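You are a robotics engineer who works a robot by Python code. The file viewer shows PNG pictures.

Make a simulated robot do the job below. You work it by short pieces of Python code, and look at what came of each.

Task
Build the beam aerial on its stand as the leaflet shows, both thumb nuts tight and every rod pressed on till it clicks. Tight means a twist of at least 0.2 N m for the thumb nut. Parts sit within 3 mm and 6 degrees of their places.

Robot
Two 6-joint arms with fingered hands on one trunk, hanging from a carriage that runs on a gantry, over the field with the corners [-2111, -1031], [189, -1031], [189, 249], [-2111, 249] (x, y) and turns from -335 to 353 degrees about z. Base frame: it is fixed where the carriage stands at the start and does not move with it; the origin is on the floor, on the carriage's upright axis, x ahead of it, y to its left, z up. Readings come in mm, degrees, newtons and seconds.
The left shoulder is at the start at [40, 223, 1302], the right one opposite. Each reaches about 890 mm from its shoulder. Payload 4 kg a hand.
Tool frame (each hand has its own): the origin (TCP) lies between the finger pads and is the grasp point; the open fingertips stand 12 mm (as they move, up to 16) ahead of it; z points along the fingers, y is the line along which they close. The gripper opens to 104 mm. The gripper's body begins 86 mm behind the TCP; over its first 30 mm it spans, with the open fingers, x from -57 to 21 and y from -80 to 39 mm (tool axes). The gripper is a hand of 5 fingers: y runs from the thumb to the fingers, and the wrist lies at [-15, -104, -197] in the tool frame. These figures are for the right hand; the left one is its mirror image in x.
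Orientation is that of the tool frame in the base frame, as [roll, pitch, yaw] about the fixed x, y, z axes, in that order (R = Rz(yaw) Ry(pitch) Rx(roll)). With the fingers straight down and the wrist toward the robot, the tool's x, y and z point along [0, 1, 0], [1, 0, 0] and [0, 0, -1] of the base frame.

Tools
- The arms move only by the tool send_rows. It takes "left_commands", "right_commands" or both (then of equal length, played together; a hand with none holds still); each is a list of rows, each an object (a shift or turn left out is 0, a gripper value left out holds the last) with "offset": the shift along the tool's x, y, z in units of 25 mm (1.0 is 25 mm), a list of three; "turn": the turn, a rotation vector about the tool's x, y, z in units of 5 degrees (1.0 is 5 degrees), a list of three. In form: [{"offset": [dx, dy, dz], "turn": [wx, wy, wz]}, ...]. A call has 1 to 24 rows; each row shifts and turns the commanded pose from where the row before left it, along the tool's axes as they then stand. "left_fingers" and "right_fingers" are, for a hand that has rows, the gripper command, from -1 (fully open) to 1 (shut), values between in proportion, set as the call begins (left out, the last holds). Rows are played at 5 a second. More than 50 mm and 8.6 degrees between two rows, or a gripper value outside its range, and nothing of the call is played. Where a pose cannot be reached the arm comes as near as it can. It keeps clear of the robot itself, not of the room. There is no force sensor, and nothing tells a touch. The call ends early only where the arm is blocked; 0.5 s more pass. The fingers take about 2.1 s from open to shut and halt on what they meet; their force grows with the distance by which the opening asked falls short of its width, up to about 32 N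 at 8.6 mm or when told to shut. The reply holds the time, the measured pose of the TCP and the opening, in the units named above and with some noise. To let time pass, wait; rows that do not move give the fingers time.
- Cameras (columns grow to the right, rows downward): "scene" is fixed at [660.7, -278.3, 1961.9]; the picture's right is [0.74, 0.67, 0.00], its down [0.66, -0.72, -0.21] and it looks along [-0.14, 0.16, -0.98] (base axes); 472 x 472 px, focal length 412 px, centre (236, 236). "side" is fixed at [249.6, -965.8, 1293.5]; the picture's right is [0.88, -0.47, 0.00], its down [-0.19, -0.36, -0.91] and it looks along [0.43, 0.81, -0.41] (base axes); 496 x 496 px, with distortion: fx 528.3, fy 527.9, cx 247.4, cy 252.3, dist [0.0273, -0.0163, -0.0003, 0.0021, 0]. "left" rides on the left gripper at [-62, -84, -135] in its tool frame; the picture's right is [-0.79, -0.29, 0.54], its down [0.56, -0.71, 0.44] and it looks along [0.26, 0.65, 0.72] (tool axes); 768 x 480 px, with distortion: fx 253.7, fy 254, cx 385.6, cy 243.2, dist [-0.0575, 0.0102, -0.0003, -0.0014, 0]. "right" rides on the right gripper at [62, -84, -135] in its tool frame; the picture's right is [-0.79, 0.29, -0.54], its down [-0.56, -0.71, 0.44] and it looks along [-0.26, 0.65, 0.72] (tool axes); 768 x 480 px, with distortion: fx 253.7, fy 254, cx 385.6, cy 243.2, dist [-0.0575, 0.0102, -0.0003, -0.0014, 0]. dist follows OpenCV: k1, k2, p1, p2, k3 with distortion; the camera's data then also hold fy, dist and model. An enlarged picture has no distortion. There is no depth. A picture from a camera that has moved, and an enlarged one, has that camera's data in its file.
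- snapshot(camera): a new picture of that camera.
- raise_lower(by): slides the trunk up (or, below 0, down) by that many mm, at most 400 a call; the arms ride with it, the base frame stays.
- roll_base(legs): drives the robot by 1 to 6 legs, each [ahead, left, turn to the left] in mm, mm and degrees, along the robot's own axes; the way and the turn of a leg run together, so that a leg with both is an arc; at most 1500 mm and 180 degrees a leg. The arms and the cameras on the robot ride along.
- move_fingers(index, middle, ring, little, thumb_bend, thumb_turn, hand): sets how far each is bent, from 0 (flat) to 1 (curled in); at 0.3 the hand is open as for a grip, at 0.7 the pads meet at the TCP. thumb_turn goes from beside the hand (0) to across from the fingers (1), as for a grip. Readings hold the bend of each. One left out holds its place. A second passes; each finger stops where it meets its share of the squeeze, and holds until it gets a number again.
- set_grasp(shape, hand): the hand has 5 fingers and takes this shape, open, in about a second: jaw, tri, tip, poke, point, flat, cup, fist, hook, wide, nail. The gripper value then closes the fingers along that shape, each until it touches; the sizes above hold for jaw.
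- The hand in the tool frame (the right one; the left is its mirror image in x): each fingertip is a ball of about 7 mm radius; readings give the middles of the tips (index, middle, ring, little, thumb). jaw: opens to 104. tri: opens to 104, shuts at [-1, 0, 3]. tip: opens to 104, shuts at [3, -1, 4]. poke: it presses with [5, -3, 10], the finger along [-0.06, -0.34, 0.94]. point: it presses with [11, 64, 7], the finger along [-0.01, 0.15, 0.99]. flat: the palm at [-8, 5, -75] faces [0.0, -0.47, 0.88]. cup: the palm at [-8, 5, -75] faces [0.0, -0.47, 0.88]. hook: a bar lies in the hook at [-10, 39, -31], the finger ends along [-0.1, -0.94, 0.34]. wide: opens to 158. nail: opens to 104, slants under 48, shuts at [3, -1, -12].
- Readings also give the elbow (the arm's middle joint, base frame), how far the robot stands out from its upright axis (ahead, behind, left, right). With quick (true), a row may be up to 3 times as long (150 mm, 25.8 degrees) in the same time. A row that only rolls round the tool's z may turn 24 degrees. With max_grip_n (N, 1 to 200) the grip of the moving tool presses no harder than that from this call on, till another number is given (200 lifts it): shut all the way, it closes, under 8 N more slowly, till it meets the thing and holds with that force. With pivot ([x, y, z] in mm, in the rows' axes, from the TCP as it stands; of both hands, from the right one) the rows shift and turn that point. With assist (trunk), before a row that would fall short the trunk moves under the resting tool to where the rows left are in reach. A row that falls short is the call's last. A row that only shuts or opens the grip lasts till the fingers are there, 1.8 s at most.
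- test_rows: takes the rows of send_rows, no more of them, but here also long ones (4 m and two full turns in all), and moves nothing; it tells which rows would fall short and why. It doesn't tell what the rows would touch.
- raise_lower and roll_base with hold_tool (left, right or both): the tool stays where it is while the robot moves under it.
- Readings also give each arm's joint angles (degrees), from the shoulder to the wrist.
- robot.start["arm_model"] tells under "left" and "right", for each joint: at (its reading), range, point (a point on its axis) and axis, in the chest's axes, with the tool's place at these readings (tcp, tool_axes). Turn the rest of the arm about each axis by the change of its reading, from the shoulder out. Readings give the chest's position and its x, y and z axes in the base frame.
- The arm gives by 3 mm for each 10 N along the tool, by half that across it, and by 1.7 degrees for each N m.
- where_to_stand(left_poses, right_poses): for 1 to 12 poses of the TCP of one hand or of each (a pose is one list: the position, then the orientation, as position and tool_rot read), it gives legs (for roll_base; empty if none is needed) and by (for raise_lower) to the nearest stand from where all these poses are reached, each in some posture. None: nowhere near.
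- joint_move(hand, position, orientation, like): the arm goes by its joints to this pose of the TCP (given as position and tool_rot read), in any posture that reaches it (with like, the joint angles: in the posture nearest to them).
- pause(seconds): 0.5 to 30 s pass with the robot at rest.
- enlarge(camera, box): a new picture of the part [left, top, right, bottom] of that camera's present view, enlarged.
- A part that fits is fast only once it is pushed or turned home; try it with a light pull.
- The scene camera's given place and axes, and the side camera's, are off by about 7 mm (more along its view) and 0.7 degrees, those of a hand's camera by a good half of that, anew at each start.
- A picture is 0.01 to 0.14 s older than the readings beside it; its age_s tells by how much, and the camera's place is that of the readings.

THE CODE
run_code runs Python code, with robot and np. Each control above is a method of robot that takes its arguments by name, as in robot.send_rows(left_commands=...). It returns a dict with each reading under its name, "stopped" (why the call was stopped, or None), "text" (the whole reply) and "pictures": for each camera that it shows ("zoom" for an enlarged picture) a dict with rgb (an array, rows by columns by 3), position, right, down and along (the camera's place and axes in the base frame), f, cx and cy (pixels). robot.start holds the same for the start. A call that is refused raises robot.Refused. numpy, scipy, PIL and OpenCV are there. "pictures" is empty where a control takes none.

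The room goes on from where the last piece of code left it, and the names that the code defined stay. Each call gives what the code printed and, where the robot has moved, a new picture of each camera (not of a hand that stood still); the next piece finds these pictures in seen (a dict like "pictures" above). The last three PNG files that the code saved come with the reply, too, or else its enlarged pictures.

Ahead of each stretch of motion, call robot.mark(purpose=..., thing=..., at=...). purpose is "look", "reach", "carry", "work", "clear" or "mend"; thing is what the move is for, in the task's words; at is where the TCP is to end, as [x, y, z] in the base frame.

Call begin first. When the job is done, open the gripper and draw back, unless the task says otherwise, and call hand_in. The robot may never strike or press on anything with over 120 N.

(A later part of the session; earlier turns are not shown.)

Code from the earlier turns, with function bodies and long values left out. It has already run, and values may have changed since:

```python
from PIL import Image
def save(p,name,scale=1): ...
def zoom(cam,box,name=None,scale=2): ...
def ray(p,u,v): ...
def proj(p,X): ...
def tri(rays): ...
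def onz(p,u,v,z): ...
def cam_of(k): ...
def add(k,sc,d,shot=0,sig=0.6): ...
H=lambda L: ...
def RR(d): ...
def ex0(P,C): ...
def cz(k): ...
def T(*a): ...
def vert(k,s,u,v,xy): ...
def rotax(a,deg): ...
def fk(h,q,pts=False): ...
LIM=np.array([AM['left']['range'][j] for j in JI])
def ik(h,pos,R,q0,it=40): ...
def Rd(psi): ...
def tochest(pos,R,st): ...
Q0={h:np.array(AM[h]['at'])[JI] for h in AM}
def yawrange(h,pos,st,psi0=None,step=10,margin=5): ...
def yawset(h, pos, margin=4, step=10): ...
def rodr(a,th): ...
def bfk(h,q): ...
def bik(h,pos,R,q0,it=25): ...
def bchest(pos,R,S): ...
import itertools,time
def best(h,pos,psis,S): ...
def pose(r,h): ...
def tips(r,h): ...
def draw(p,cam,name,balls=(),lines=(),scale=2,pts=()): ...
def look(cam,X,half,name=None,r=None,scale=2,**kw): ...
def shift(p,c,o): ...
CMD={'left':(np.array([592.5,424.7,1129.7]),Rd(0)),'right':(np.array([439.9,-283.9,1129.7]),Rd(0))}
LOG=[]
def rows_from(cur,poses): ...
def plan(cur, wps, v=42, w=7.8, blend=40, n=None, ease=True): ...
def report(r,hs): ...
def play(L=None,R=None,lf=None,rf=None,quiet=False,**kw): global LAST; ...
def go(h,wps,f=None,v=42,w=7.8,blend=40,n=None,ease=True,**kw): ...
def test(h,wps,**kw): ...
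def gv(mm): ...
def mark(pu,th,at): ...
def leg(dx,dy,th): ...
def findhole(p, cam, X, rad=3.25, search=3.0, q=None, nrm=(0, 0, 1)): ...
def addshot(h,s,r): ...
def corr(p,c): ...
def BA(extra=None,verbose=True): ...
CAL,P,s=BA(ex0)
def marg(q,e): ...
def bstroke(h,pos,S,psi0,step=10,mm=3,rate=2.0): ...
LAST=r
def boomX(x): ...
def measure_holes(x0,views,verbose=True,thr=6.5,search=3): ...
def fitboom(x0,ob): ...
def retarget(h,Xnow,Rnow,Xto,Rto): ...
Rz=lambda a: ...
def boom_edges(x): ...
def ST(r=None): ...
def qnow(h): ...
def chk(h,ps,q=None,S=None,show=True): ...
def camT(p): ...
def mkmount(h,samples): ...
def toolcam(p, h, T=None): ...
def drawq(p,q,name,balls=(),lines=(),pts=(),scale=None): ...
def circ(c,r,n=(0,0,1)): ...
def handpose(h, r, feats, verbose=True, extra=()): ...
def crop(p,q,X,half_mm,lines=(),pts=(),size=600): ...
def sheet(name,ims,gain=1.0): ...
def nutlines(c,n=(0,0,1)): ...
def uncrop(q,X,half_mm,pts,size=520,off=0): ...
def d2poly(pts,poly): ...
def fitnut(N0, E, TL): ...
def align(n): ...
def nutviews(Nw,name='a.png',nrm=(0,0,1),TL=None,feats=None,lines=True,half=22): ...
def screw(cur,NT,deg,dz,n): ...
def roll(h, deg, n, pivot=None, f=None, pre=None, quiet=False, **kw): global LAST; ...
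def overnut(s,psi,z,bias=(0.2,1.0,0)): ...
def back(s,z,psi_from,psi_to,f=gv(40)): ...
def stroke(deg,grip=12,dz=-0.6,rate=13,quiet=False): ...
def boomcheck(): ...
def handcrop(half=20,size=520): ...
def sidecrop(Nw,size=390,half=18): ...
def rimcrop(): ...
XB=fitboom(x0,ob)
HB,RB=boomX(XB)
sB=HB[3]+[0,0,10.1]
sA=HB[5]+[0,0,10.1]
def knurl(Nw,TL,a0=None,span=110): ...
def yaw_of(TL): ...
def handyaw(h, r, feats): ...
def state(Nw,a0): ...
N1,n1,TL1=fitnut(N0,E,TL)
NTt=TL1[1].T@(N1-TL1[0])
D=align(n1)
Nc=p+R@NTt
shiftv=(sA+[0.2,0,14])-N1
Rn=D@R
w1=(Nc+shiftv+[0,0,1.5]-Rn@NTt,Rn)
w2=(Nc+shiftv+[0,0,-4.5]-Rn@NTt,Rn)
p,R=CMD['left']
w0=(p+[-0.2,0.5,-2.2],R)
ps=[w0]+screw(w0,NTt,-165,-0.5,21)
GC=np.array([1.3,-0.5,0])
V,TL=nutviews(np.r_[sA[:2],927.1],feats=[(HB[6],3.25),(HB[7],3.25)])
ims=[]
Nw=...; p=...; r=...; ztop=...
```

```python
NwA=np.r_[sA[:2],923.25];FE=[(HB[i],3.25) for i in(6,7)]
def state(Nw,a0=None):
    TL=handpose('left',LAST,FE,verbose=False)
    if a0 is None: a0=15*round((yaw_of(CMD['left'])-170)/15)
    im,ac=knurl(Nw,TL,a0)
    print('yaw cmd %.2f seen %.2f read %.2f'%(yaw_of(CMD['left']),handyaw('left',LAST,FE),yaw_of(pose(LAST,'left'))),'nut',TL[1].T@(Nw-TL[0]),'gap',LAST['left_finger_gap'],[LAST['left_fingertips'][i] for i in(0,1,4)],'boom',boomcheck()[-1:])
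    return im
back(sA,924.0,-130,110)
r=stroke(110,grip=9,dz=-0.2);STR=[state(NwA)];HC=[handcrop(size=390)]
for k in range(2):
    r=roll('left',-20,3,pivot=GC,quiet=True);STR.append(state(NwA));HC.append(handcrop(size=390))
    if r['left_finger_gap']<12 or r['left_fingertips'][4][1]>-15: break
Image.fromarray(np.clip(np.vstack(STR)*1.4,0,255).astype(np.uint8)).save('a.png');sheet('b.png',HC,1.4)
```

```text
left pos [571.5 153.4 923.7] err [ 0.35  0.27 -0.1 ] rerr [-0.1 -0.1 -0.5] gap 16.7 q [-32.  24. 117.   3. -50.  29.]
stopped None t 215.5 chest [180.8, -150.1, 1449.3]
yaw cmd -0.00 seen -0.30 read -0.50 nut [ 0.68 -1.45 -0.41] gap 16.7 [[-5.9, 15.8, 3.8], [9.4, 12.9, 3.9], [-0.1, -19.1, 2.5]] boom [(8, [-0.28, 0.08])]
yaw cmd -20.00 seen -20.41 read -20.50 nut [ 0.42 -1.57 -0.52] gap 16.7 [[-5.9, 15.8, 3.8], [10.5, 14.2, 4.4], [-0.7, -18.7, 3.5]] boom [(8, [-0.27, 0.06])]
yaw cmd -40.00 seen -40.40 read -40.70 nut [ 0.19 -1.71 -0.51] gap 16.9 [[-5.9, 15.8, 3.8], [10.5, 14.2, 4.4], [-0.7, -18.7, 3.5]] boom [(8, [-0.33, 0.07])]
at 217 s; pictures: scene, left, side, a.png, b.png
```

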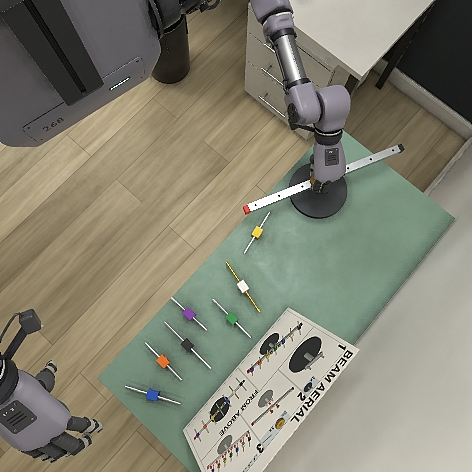

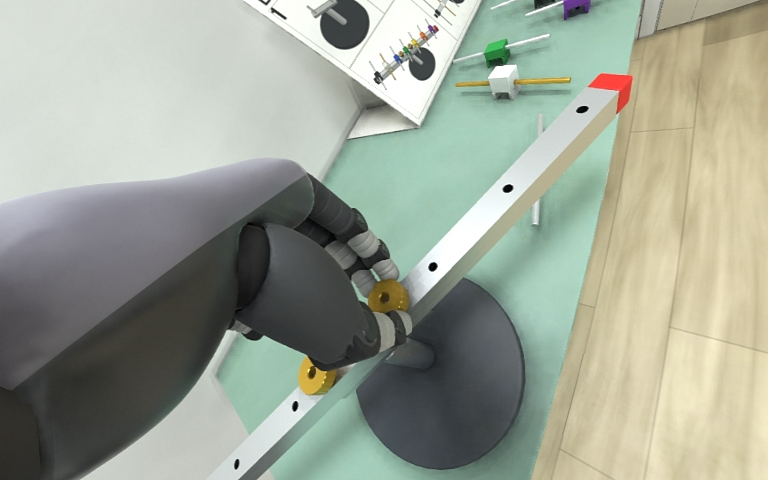

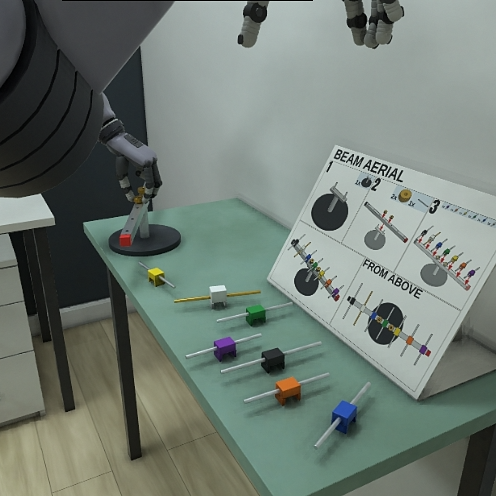

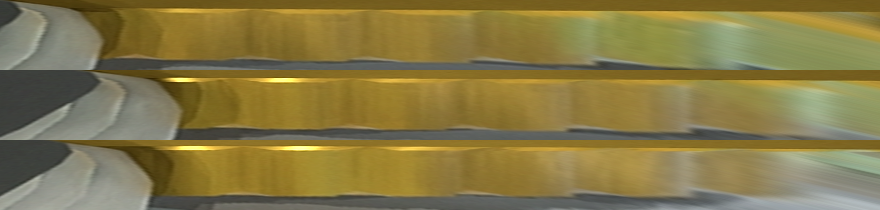

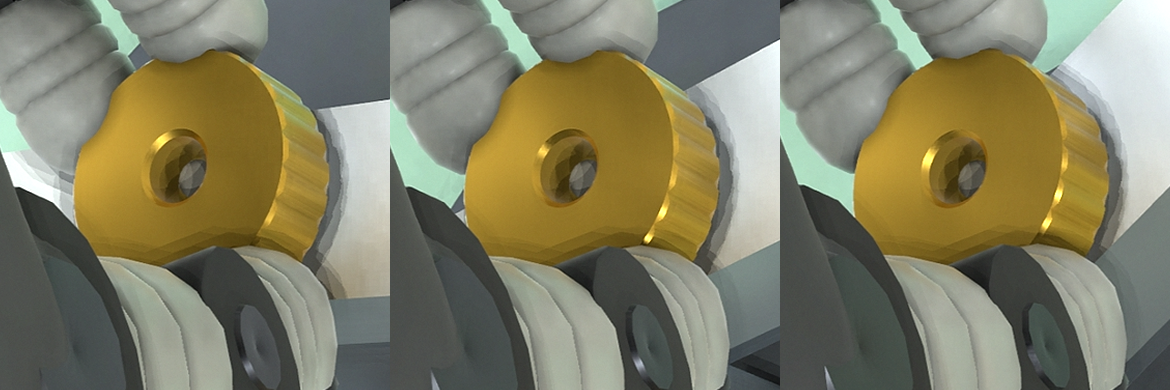

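```python
GC=np.array([1.0,-0.7,0])
back(sA,921.9,-40,0)
STR=[state(NwA,-180)]
r=play(L=[CMD['left']],lf=1.0,max_grip_n=24,quiet=True);STR.append(state(NwA,-180));HC=[handcrop(size=390)]
for k in range(3):
    r=roll('left',-6,2,pivot=GC,quiet=True);STR.append(state(NwA,-180));HC.append(handcrop(size=390))
    if r['left_finger_gap']<11 or r['left_fingertips'][4][1]>-14.5: break
Image.fromarray(np.clip(np.vstack(STR)*1.4,0,255).astype(np.uint8)).save('a.png');sheet('b.png',HC,1.4)
```

```text
yaw cmd 0.00 seen -0.22 read -0.50 nut [ 0.8   0.03 -3.11] gap 39.9 [[-7.7, 26.8, 5.1], [10.4, 27.6, 4.7], [0.5, -27.8, 2.4]] boom [(8, [-0.33, 0.07])]
yaw cmd 0.00 seen -0.20 read -0.50 nut [ 1.25 -0.28 -2.78] gap 16.0 [[-7.0, 15.2, 4.0], [10.1, 15.2, 3.1], [0.6, -16.7, 2.8]] boom [(8, [-0.3, 0.07])]
yaw cmd -6.00 seen -6.29 read -6.50 nut [ 0.69 -0.31 -3.21] gap 14.9 [[-7.0, 15.2, 4.0], [9.9, 14.1, 2.6], [-1.9, -17.1, 2.2]] boom [(8, [-0.33, 0.07])]
yaw cmd -12.00 seen -12.21 read -12.40 nut [ 0.71 -0.86 -3.3 ] gap 14.8 [[-7.0, 15.2, 4.0], [9.9, 14.1, 2.6], [-1.9, -17.1, 2.2]] boom [(8, [-0.33, 0.07])]
yaw cmd -18.00 seen -18.21 read -18.40 nut [ 2.92 -0.86 -3.44] gap 15.0 [[-7.0, 13.5, 4.2], [10.0, 15.2, 3.7], [-1.9, -17.1, 2.2]] boom [(8, [-0.33, 0.07])]
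at 224 s; pictures: scene, left, side, a.png, b.png
```

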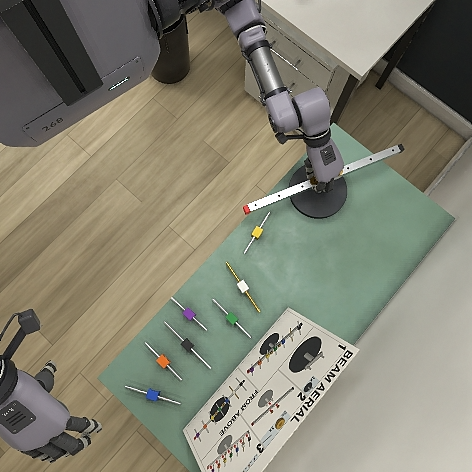

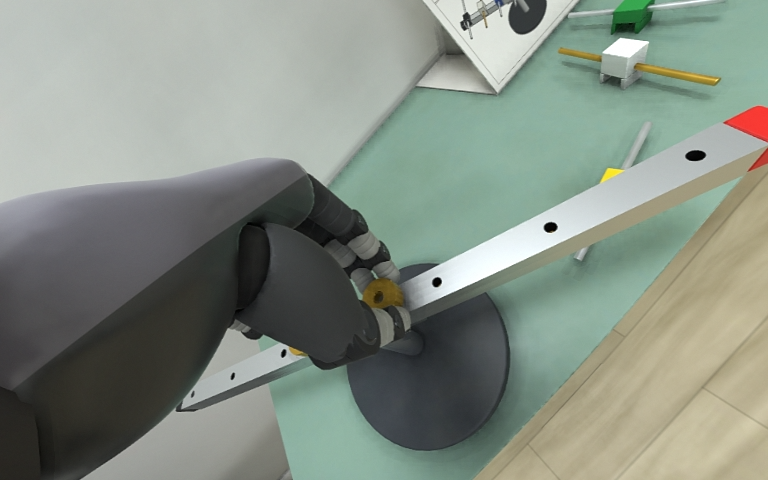

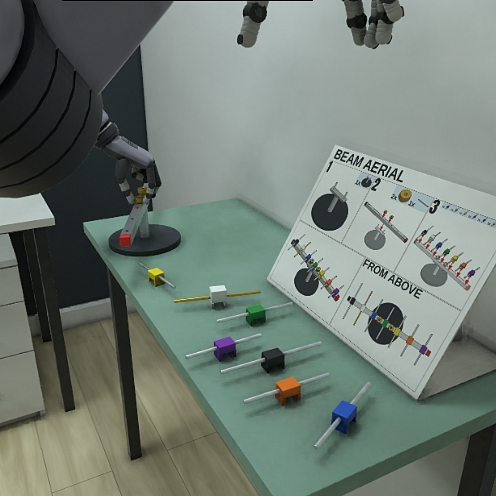

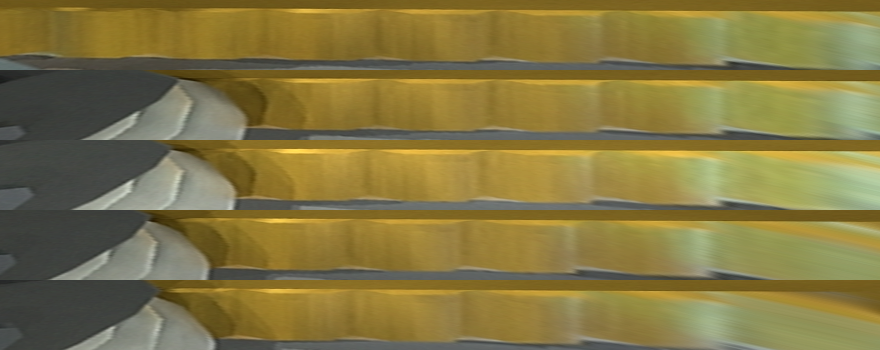

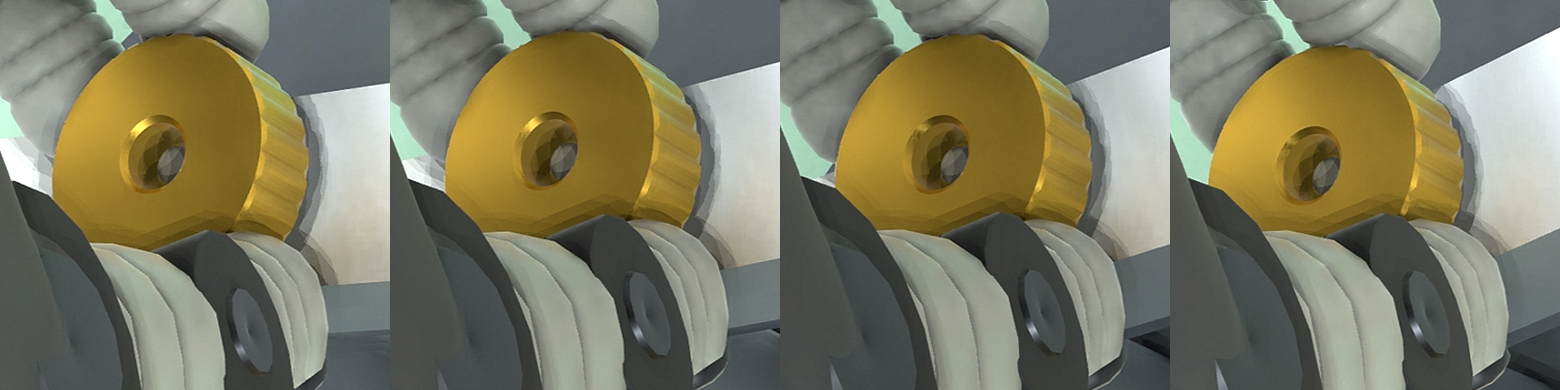

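```python
STR=STR[-1:];HC=[]
r=roll('left',-4,2,pivot=GC,f=1.0,max_grip_n=32,pre=[CMD['left']],quiet=True);STR.append(state(NwA,-180));HC.append(handcrop(size=390))
if r['left_finger_gap']>10 and r['left_fingertips'][4][1]<-14:
    r=roll('left',-4,2,pivot=GC,quiet=True);STR.append(state(NwA,-180));HC.append(handcrop(size=390))
print(r['left_joint angles'],r['left_tool_rot'],r['left_position'])
mark('clear','thumb nut',CMD['left'][0])
r=play(L=[CMD['left']],lf=gv(44),quiet=True);STR.append(state(NwA,-180));HC.append(handcrop(size=390))
print(r['left_joint angles'],r['left_tool_rot'],r['left_position'])
Image.fromarray(np.clip(np.vstack(STR)*1.4,0,255).astype(np.uint8)).save('a.png');sheet('b.png',HC,1.4)
```

```text
yaw cmd -22.00 seen -22.02 read -22.30 nut [ 3.62 -0.51 -3.  ] gap 13.7 [[-7.0, 13.5, 4.2], [9.5, 14.7, 3.6], [-2.4, -15.7, 2.1]] boom [(8, [-0.33, 0.07])]
yaw cmd -26.00 seen -25.85 read -26.20 nut [ 3.72 -0.15 -2.6 ] gap 13.7 [[-7.0, 13.5, 4.2], [9.5, 14.7, 3.6], [-2.4, -15.7, 2.1]] boom [(8, [-0.3, 0.04])]
[-33.9, 35.9, 0.0, 117.2, 28.5, -41.8, 2.4] [179.6, 0.2, 63.8] [568.4, 151.3, 921.8]
yaw cmd -26.00 seen -26.30 read -26.80 nut [ 1.1   0.46 -2.04] gap 44.6 [[-8.2, 29.1, 4.0], [9.4, 29.3, 3.6], [-0.5, -31.2, 2.9]] boom [(8, [-0.33, 0.07])]
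[-34.0, 36.5, 0.0, 117.2, 28.9, -41.7, 2.1] [179.9, 0.0, 63.2] [569.8, 153.6, 922.5]
at 228 s; pictures: scene, left, side, a.png, b.png
```

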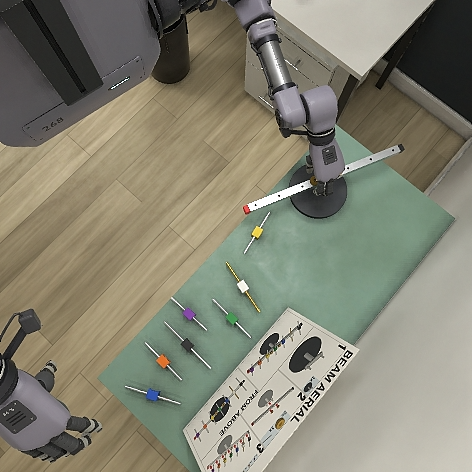

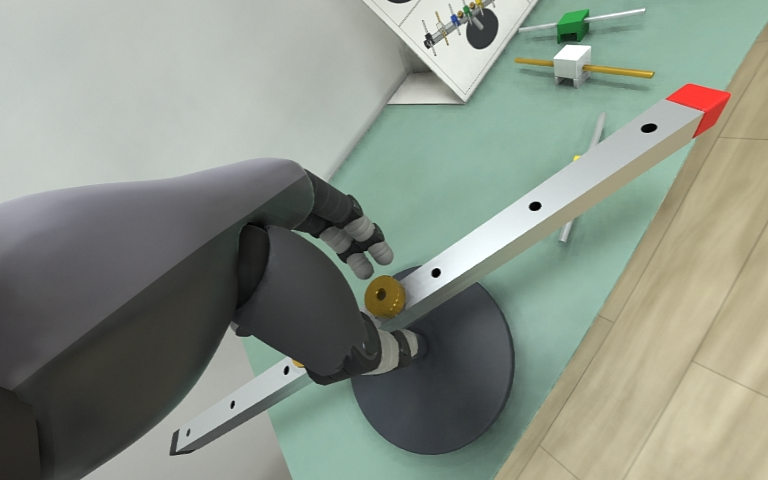

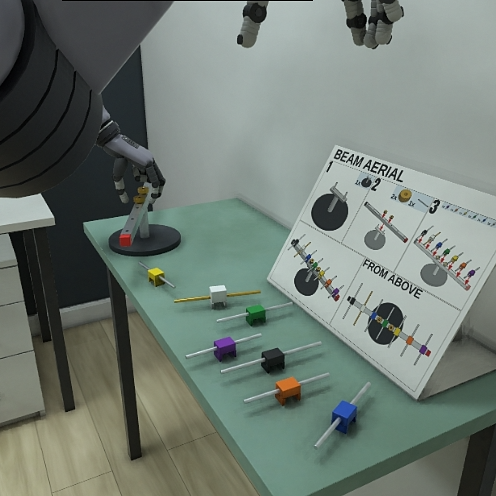

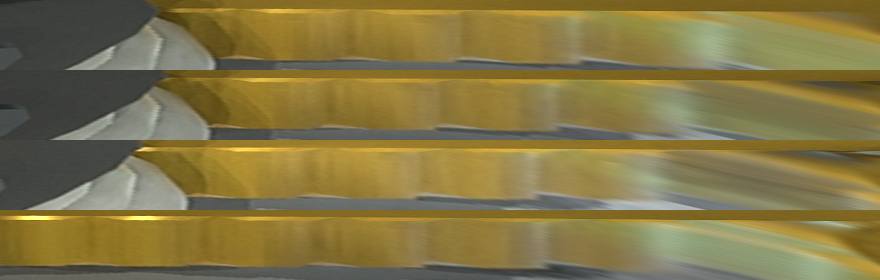

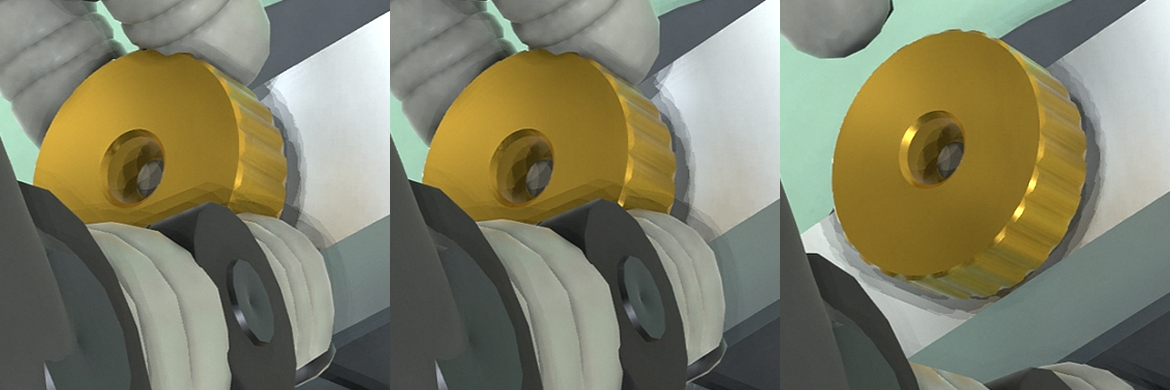

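```python
mark('work','thumb nut',CMD['left'][0])
STR=[state(NwA,-195)];HC=[]
r=play(L=[CMD['left']],lf=1.0,max_grip_n=32,quiet=True);STR.append(state(NwA,-195));HC.append(handcrop(size=312))
for k in range(4):
    r=roll('left',-5,2,pivot=GC,quiet=True);STR.append(state(NwA,-195));HC.append(handcrop(size=312))
    nx=(lambda TL:(TL[1].T@(NwA-TL[0])))(handpose('left',LAST,FE,verbose=False))
    if r['left_finger_gap']<11 or r['left_fingertips'][4][1]>-14 or abs(nx[0]-1)>4: break
Image.fromarray(np.clip(np.vstack(STR)*1.4,0,255).astype(np.uint8)).save('a.png');sheet('b.png',HC,1.4)
```

```text
yaw cmd -26.00 seen -26.30 read -26.80 nut [ 1.11  0.45 -2.06] gap 44.6 [[-8.2, 29.1, 4.0], [9.4, 29.3, 3.6], [-0.5, -31.2, 2.9]] boom [(8, [-0.33, 0.07])]
yaw cmd -26.00 seen -26.23 read -26.80 nut [ 1.58  0.51 -2.08] gap 12.8 [[-6.5, 15.6, 3.6], [10.2, 15.2, 4.1], [1.1, -15.6, 2.6]] boom [(8, [-0.33, 0.07])]
yaw cmd -31.00 seen -31.30 read -31.50 nut [ 1.04  0.61 -2.05] gap 12.9 [[-7.4, 15.4, 4.9], [10.2, 15.2, 4.1], [-1.1, -16.4, 3.4]] boom [(8, [-0.33, 0.07])]
yaw cmd -36.00 seen -36.17 read -36.30 nut [ 0.22  0.01 -2.53] gap 12.7 [[-7.4, 15.4, 4.9], [10.0, 14.0, 3.0], [-1.4, -16.0, 3.2]] boom [(8, [-0.33, 0.07])]
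yaw cmd -41.00 seen -41.11 read -41.30 nut [ 0.1   0.06 -2.34] gap 11.9 [[-7.4, 15.4, 4.9], [10.1, 14.0, 3.6], [-3.1, -15.6, 2.4]] boom [(8, [-0.33, 0.1])]
yaw cmd -46.00 seen -46.08 read -46.20 nut [ 0.18 -0.29 -2.47] gap 11.9 [[-7.4, 15.4, 4.9], [10.1, 14.0, 3.6], [-2.2, -16.2, 3.6]] boom [(8, [-0.37, 0.12])]
at 233 s; pictures: scene, left, side, a.png, b.png
```

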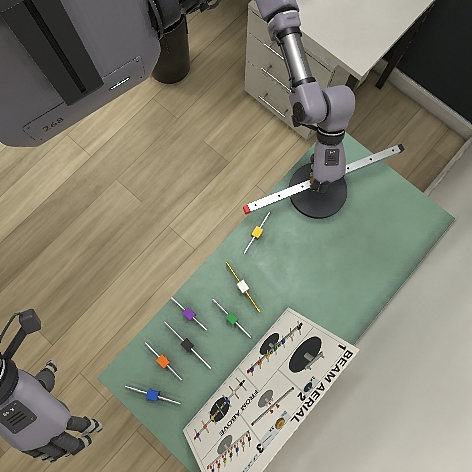

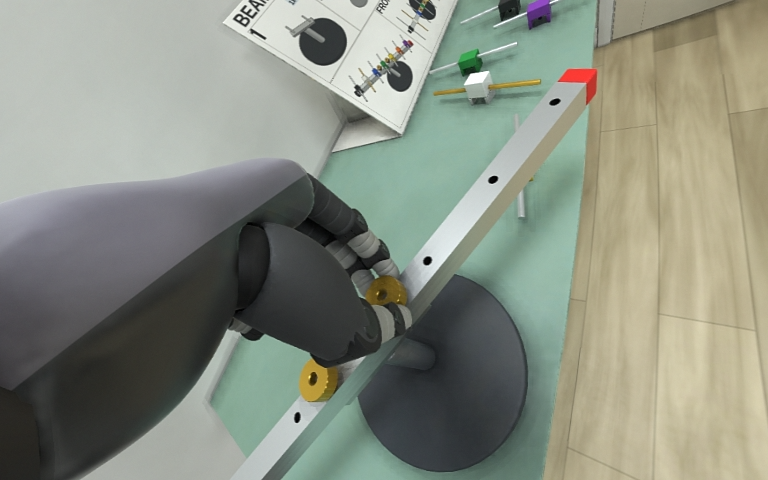

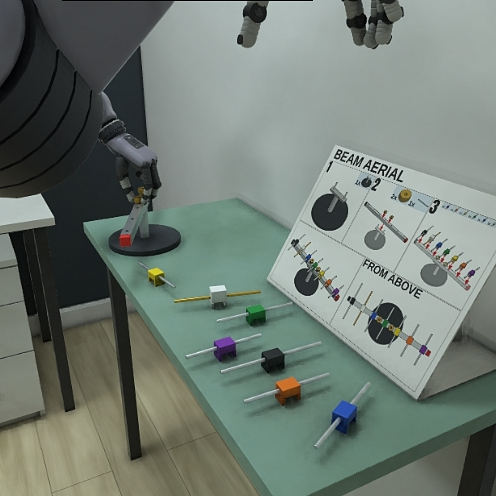

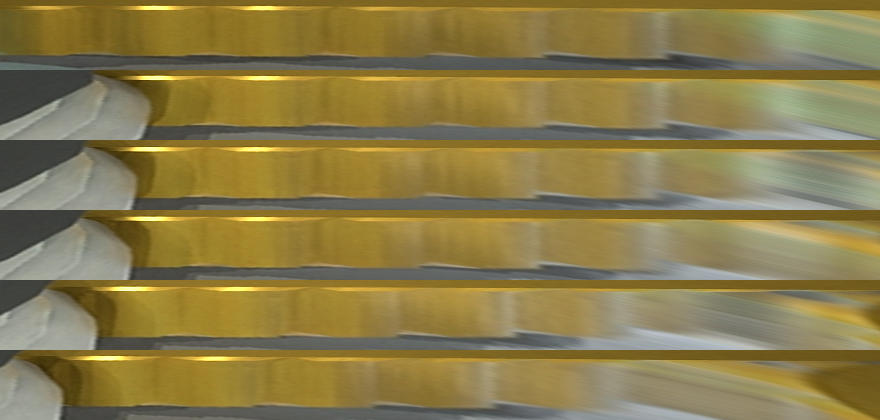

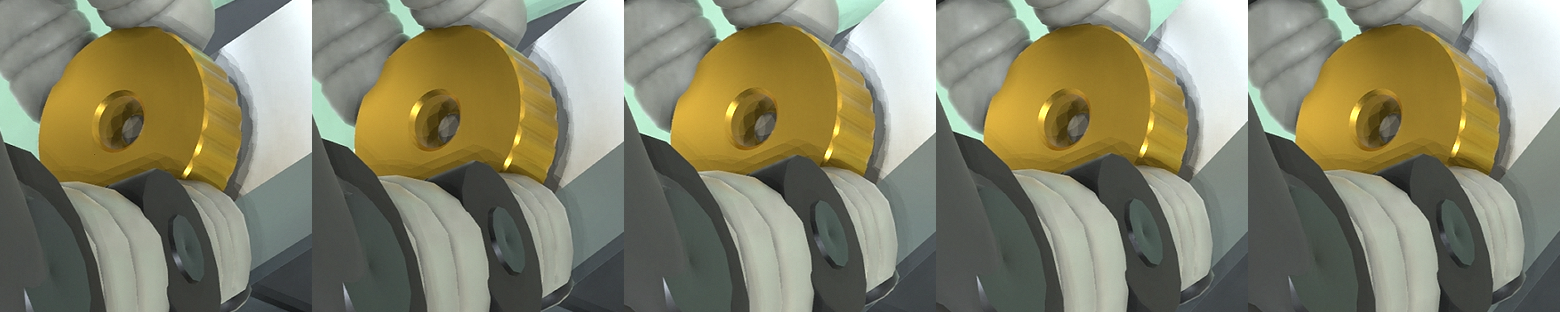

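```python
STR=[state(NwA,-210)];HC=[]
for k in range(3):
    r=roll('left',-6,2,pivot=GC,quiet=True);STR.append(state(NwA,-210));HC.append(handcrop(size=390))
    nx=(lambda TL:(TL[1].T@(NwA-TL[0])))(handpose('left',LAST,FE,verbose=False))
    if r['left_finger_gap']<10.5 or r['left_fingertips'][4][1]>-14 or abs(nx[0]-1)>3.5 or nx[2]>-0.8: break
Image.fromarray(np.clip(np.vstack(STR)*1.4,0,255).astype(np.uint8)).save('a.png');sheet('b.png',HC,1.4)
print(r['left_joint angles'],r['left_tool_rot'],r['left_position'])
```

```text
yaw cmd -46.00 seen -46.12 read -46.20 nut [ 0.18 -0.28 -2.46] gap 11.9 [[-7.4, 15.4, 4.9], [10.1, 14.0, 3.6], [-2.2, -16.2, 3.6]] boom [(8, [-0.37, 0.12])]
yaw cmd -52.00 seen -52.10 read -52.30 nut [ 1.85 -0.26 -2.32] gap 9.5 [[-5.5, 10.6, 4.3], [10.6, 11.3, 3.2], [0.4, -12.8, 2.0]] boom [(8, [-0.55, 0.28])]
[-30.9, 46.5, 0.0, 114.5, 59.0, -43.6, -32.3] [179.7, 0.0, 37.7] [568.3, 152.7, 921.9]
at 234 s; pictures: scene, left, side, a.png, b.png
```

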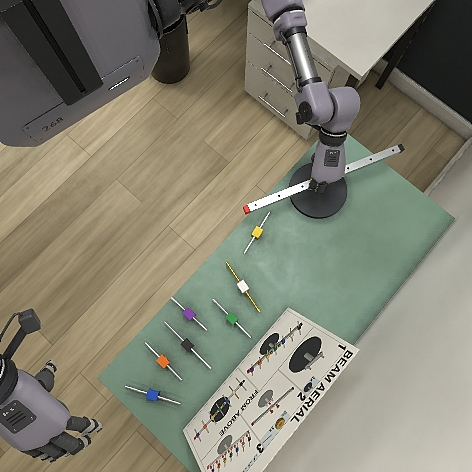

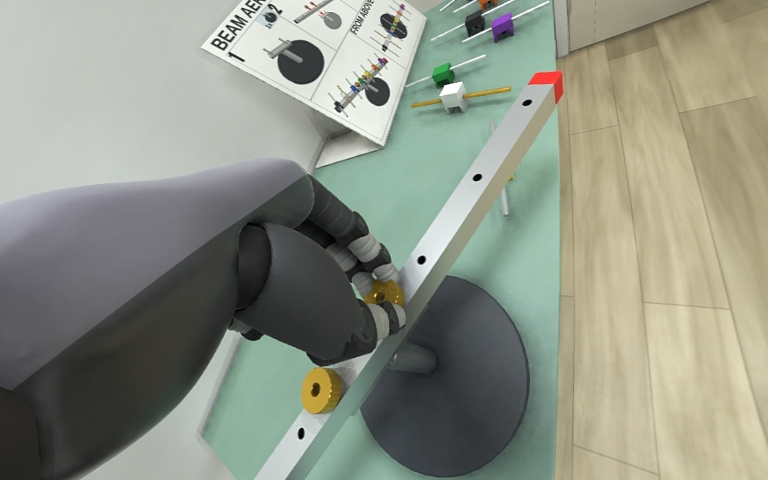

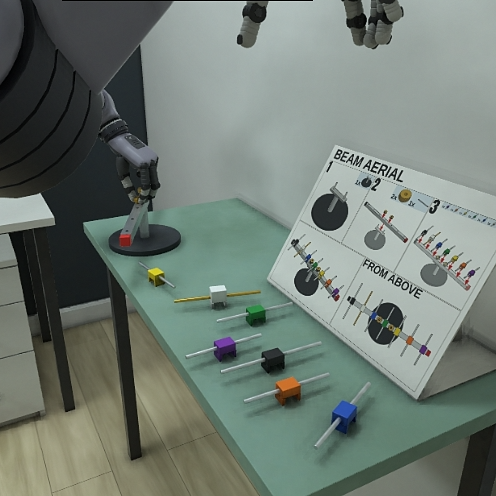

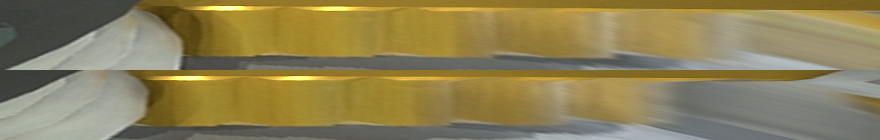

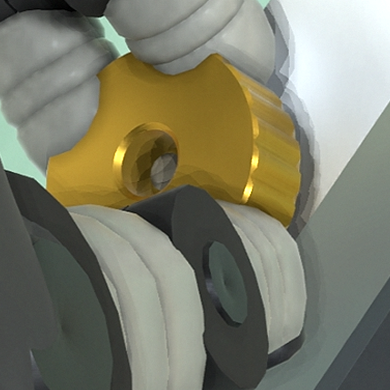

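```python
mark('clear','thumb nut',CMD['left'][0])
r=play(L=[CMD['left']],lf=gv(44),quiet=True);STR.append(state(NwA,-210))
print(r['left_joint angles'],r['left_tool_rot'],r['left_position'])
Image.fromarray(np.clip(np.vstack(STR)*1.4,0,255).astype(np.uint8)).save('a.png')
p=look('side',(NwA+Nw)/2,42);q=corr(p,CAL['side']);NwB=np.r_[sB[:2],923.2]
sheet('b.png',[crop(p,q,NwA-[0,0,6],20,nutlines(NwA),[],520),crop(p,q,NwB-[0,0,6],20,nutlines(NwB),[],520)],1.5)
for l in LOG[-34:]: print(l['clock'],l['left_position'],l['left_tool_rot'],l['left_joint angles'],l['left_finger_gap'])
```

```text
yaw cmd -52.00 seen -52.57 read -52.80 nut [ 0.76 -0.59 -2.52] gap 43.7 [[-7.4, 28.7, 3.8], [10.5, 29.7, 4.6], [0.1, -30.4, 3.8]] boom [(8, [-0.56, 0.27])]
[-30.6, 46.5, 0.0, 114.3, 59.4, -44.0, -32.9] [179.7, -0.1, 37.2] [568.8, 153.7, 921.9]
157.3 [571.5, 155.8, 927.4] [-180.0, 0.1, -160.3] [-3.1, 1.4, 0.0, 96.3, -31.8, -111.1, 114.6] 18.5
161.9 [568.4, 153.9, 927.8] [179.7, -0.4, -40.8] [-1.7, 34.5, 0.0, 96.8, 69.9, -107.7, -108.1] 16.2
167.1 [570.3, 154.7, 927.4] [-179.7, 0.2, -160.6] [-3.3, 1.5, 0.0, 96.5, -31.5, -110.8, 114.6] 37.9
168.4 [570.5, 155.0, 926.9] [-179.7, 0.2, -160.6] [-3.3, 1.5, 0.0, 96.4, -31.5, -110.8, 114.6] 17.1
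173.2 [567.9, 153.0, 926.5] [179.8, -0.1, -40.6] [-1.5, 34.1, 0.0, 96.4, 69.5, -107.8, -108.0] 16.9
178.1 [569.1, 154.8, 927.1] [-179.8, 0.4, -160.5] [-3.5, 1.3, 0.0, 96.6, -31.9, -110.6, 114.8] 39.3
179.4 [570.6, 154.7, 928.6] [-179.8, 0.2, -160.6] [-3.5, 1.3, 0.0, 96.6, -31.9, -110.7, 114.6] 18.0
184.1 [567.9, 153.4, 926.7] [179.7, -0.3, -40.6] [-1.5, 34.2, 0.0, 96.4, 69.6, -107.7, -108.1] 16.3
189.0 [570.5, 155.7, 926.4] [-179.8, 0.3, -160.5] [-3.4, 1.4, 0.0, 96.4, -31.6, -110.6, 114.9] 39.9
190.5 [570.9, 156.1, 926.7] [-179.8, 0.2, -160.5] [-3.4, 1.5, 0.0, 96.3, -31.6, -110.6, 114.8] 16.1
195.3 [567.3, 153.7, 926.7] [180.0, -0.2, -40.4] [-1.6, 34.1, 0.0, 96.5, 69.3, -107.6, -108.1] 15.5
200.2 [570.4, 154.5, 924.1] [179.9, 0.3, -160.7] [-3.3, 1.4, 0.0, 95.9, -32.0, -110.2, 114.6] 39.6
201.7 [570.4, 154.9, 924.3] [179.9, 0.1, -160.9] [-3.3, 1.4, 0.0, 95.9, -32.0, -110.3, 114.5] 17.6
206.5 [567.9, 154.0, 923.9] [179.8, -0.4, -40.8] [-1.6, 34.1, 0.0, 96.2, 69.3, -107.6, -108.6] 15.7
211.4 [569.6, 155.0, 924.9] [-179.8, 0.3, -160.7] [-3.5, 1.4, 0.0, 96.0, -31.6, -110.2, 114.9] 40.4
212.9 [570.3, 156.1, 924.8] [-179.9, 0.2, -160.7] [-3.4, 1.5, 0.0, 96.0, -31.7, -110.3, 114.7] 16.7
215.5 [571.5, 153.4, 923.7] [179.9, 0.1, 89.5] [-31.9, 23.5, 0.0, 117.4, 2.6, -49.8, 29.4] 16.7
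216.4 [571.2, 153.3, 923.7] [179.6, 0.1, 69.5] [-33.9, 33.6, 0.0, 117.6, 21.9, -42.9, 9.6] 16.7
217.3 [571.0, 153.0, 923.4] [179.6, 0.0, 49.3] [-33.1, 42.9, 0.0, 116.3, 45.6, -40.9, -15.9] 16.9
220.2 [570.6, 152.2, 921.4] [179.9, 0.1, 89.5] [-32.0, 23.2, 0.0, 117.0, 2.5, -49.4, 29.3] 39.9
221.9 [571.1, 151.8, 921.3] [179.8, 0.1, 89.5] [-32.0, 23.2, 0.0, 117.0, 2.4, -49.3, 29.3] 16.0
222.8 [571.1, 152.3, 921.2] [179.5, 0.1, 83.5] [-32.8, 26.0, 0.0, 117.1, 7.6, -46.8, 23.7] 14.9
223.6 [571.1, 153.2, 920.8] [179.7, 0.4, 77.6] [-33.3, 29.2, 0.0, 117.2, 13.8, -44.9, 17.9] 14.8
224.3 [570.0, 151.0, 920.3] [179.8, 0.3, 71.6] [-33.6, 32.0, 0.0, 117.3, 19.9, -43.5, 11.4] 15.0
225.3 [568.7, 151.2, 921.8] [179.5, 0.2, 67.7] [-33.8, 33.8, 0.0, 117.3, 23.8, -42.4, 7.0] 13.7
225.9 [568.4, 151.3, 921.8] [179.6, 0.2, 63.8] [-33.9, 35.9, 0.0, 117.2, 28.5, -41.8, 2.4] 13.7
227.5 [569.8, 153.6, 922.5] [179.9, 0.0, 63.2] [-34.0, 36.5, 0.0, 117.2, 28.9, -41.7, 2.1] 44.6
229.4 [569.5, 153.2, 922.3] [179.8, 0.0, 63.2] [-34.0, 36.4, 0.0, 117.2, 28.9, -41.6, 2.1] 12.8
230.3 [569.7, 153.7, 922.5] [179.5, 0.1, 58.5] [-34.0, 38.9, 0.0, 116.9, 34.7, -40.7, -4.0] 12.9
231.2 [569.6, 154.1, 922.3] [179.7, 0.0, 53.7] [-33.5, 40.9, 0.0, 116.5, 40.2, -40.7, -10.2] 12.7
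232.0 [569.7, 154.2, 922.4] [179.5, 0.0, 48.7] [-33.0, 43.1, 0.0, 116.0, 46.6, -40.7, -17.1] 11.9
232.7 [569.7, 154.2, 922.3] [179.6, -0.2, 43.8] [-32.3, 44.8, 0.0, 115.4, 52.2, -41.5, -23.9] 11.9
233.7 [568.3, 152.7, 921.9] [179.7, 0.0, 37.7] [-30.9, 46.5, 0.0, 114.5, 59.0, -43.6, -32.3] 9.5
235.3 [568.8, 153.7, 921.9] [179.7, -0.1, 37.2] [-30.6, 46.5, 0.0, 114.3, 59.4, -44.0, -32.9] 43.7
at 235 s; pictures: scene, left, side, a.png, b.png
```

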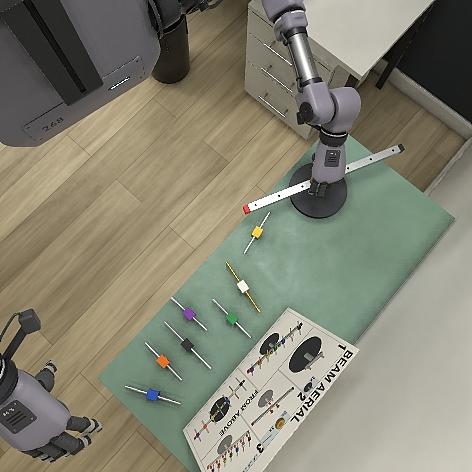

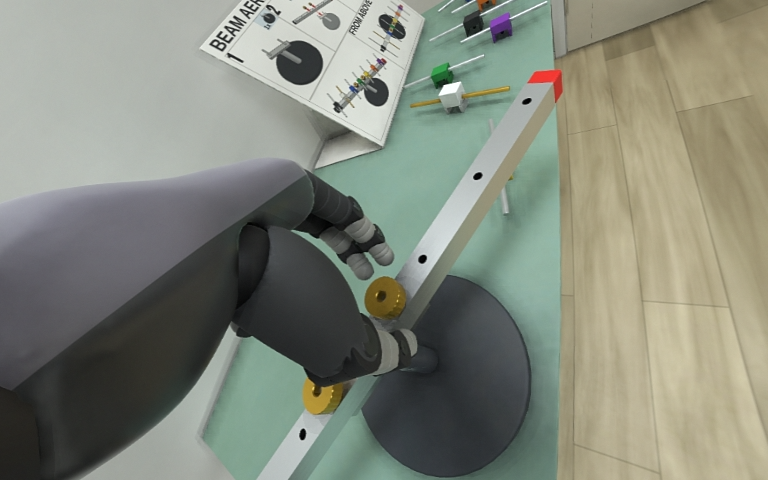

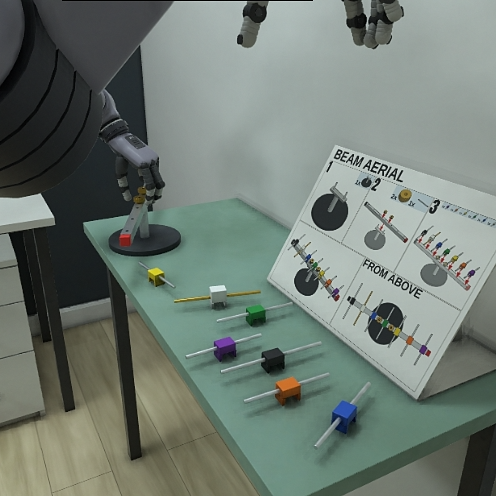

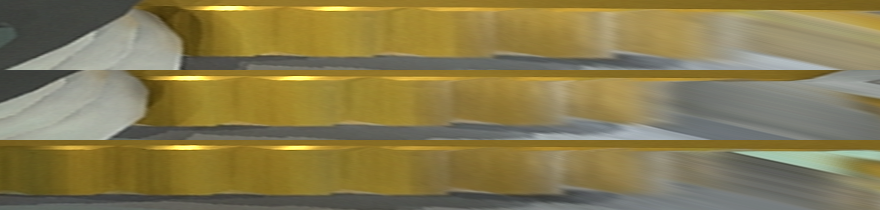

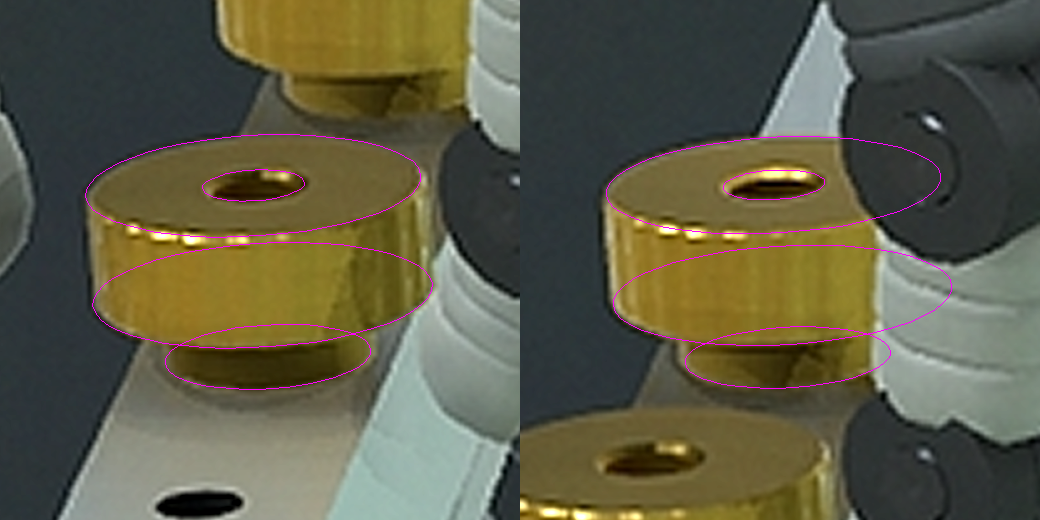

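```python
ob=measure_holes(XB,[('scene',[6,7,8],50),('scene',[0,1],39),('side',[6,7,8],42)],search=2,verbose=False);XB=fitboom(XB,ob);XB[4]=0;XB[2]=909.3
HB,RB=boomX(XB);HD=XB[3]
COL=['purple','orange','yellow','green','blue','white','black'];HOLE=dict(zip(COL,[8,7,6,4,2,1,0]))
ROD={}
for k in COL:
    d=P[k+'1']-P[k+'0'];ROD[k]=((P[k+'1']+P[k+'0'])/2,np.degrees(np.arctan2(d[1],d[0])),np.linalg.norm(d));print(k,ROD[k],HB[HOLE[k]])
S=np.array(list(itertools.product([60,120,185],[-200,-150,-100,-50,0,50,100,150,200],[10,20,30,40,50,60,70,80],[1300,1360,1420,1480])),float)
def marg2(q,e):
    m=np.minimum(q-LIM[:,0],LIM[:,1]-q); m[:,2]=np.minimum(m[:,2],q[:,2]-15)
    m=np.c_[m,np.abs(q[:,4])-10]
    return np.where(e<0.5,m.min(1),-1)
def mm(h,pos,psi,S,q0=None):
    return marg2(*bik(h,*bchest(pos,Rd(psi),S),Q0[h] if q0 is None else q0,50))
print(Q0)
MP={k:np.array([np.minimum(mm('right',np.r_[ROD[k][0][:2],822],ROD[k][1]+a,S),mm('right',np.r_[ROD[k][0][:2],900],ROD[k][1]+a,S)) for a in(90,-90)]) for k in COL}
MQ={k:np.minimum(mm('right',HB[HOLE[k]]+[0,0,14],HD,S),mm('right',HB[HOLE[k]]+[0,0,70],HD,S)) for k in COL}
cnt=sum((MP[k].max(0)>2).astype(int)+(MQ[k]>2) for k in COL)
for i in np.argsort(-cnt)[:14]: print(S[i],cnt[i],[int(MP[k][0,i]) for k in COL],[int(MP[k][1,i]) for k in COL],[int(MQ[k][i]) for k in COL])
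```

```text
boom [584.37 183.55 909.29  64.41  -0.06] res mm 0.05
purple (array([ 550.71, -327.5 ,  818.4 ]), np.float64(0.5182763216569749), np.float64(131.41736959339667)) [496.13  -0.71 909.3 ]
orange (array([ 584.31, -462.04,  818.41]), np.float64(-1.660917724788612), np.float64(136.2090458608164)) [525.55  60.71 909.3 ]
yellow (array([538.11, -33.95, 818.41]), np.float64(-79.52223973240135), np.float64(141.97042872298815)) [554.96 122.13 909.3 ]
green (array([ 644.36, -259.1 ,  818.41]), np.float64(-3.124213078745324), np.float64(146.42715662624025)) [584.37 183.55 909.3 ]
blue (array([ 622.02, -540.54,  818.42]), np.float64(25.599334296145933), np.float64(151.4982577831444)) [613.79 244.97 909.3 ]
white (array([ 610.12, -175.82,  817.89]), np.float64(-14.62638221723934), np.float64(162.1577325229737)) [643.2  306.39 909.3 ]
black (array([ 602.79, -389.23,  818.39]), np.float64(-1.7976930354332012), np.float64(173.6341896630605)) [672.62 367.81 909.3 ]
{'left': array([  42.96,   28.3 ,   99.04,   29.05, -103.89,    4.39]), 'right': array([  30.74,   46.12,  126.99, -130.68,  109.12, -152.67])}
[  60. -200.   70. 1420.] 6 [-1, -1, -1, -1, -1, -1, -1] [9, -1, -1, 23, -1, 5, -1] [6, 11, 2, -1, -1, -1, -1]
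[  60. -200.   70. 1480.] 6 [-1, -1, -1, -1, -1, -1, -1] [14, 1, -1, 13, -1, 9, 14] [5, 5, -1, -1, -1, -1, -1]
[  60. -100.   60. 1480.] 6 [-1, -1, -1, -1, -1, -1, -1] [11, 3, -1, 8, -1, 5, 15] [4, -1, -1, -1, -1, -1, -1]
[  60. -200.   80. 1480.] 5 [-1, -1, -1, -1, -1, -1, -1] [7, -1, -1, 23, -1, -1, -1] [-1, 5, 12, 3, -1, -1, -1]
[ 120. -150.   70. 1420.] 5 [-1, -1, -1, -1, -1, -1, -1] [-1, -1, -1, 15, -1, 12, -1] [-1, 3, 6, 3, -1, -1, -1]
[ 185.  200.   10. 1360.] 5 [-1, -1, 3, -1, -1, -1, -1] [3, 11, -1, -1, 18, -1, 4] [-1, -1, -1, -1, -1, -1, -1]
[ 120. -200.   80. 1480.] 5 [-1, -1, -1, -1, -1, -1, -1] [7, -1, -1, 20, -1, 20, -1] [-1, -1, 2, 6, 1, -1, -1]
[ 120. -200.   70. 1420.] 5 [-1, -1, -1, -1, -1, -1, -1] [11, -1, -1, 20, -1, 2, -1] [-1, 2, 4, -1, -1, -1, -1]
[  60.    0.   60. 1480.] 5 [-1, -1, -1, -1, -1, -1, -1] [4, -1, -1, 18, -1, 15, 3] [-1, 6, -1, -1, -1, -1, -1]
[ 120. -100.   60. 1420.] 5 [-1, -1, -1, -1, -1, -1, -1] [4, -1, -1, 18, -1, 4, -1] [2, 7, -1, -1, -1, -1, -1]
[  60.  150.   40. 1420.] 5 [-1, -1, -1, -1, -1, -1, -1] [-1, 7, 4, 11, -1, 8, 10] [-1, -1, -1, -1, -1, -1, -1]
[  60.   50.   50. 1480.] 5 [-1, -1, -1, -1, -1, -1, -1] [13, -1, 12, 8, -1, 5, 16] [-1, -1, -1, -1, -1, -1, -1]
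[ 120.  -50.   60. 1480.] 5 [-1, -1, -1, -1, -1, -1, -1] [7, -1, -1, 13, -1, 10, 2] [-1, 4, -1, -1, -1, -1, -1]
[ 120. -100.   70. 1480.] 5 [-1, -1, -1, -1, -1, -1, -1] [3, -1, -1, 18, -1, 19, -1] [-1, -1, 5, 2, -1, -1, -1]
at 235 s; pictures: 811_zoom.png, 813_zoom.png, 815_zoom.png
```

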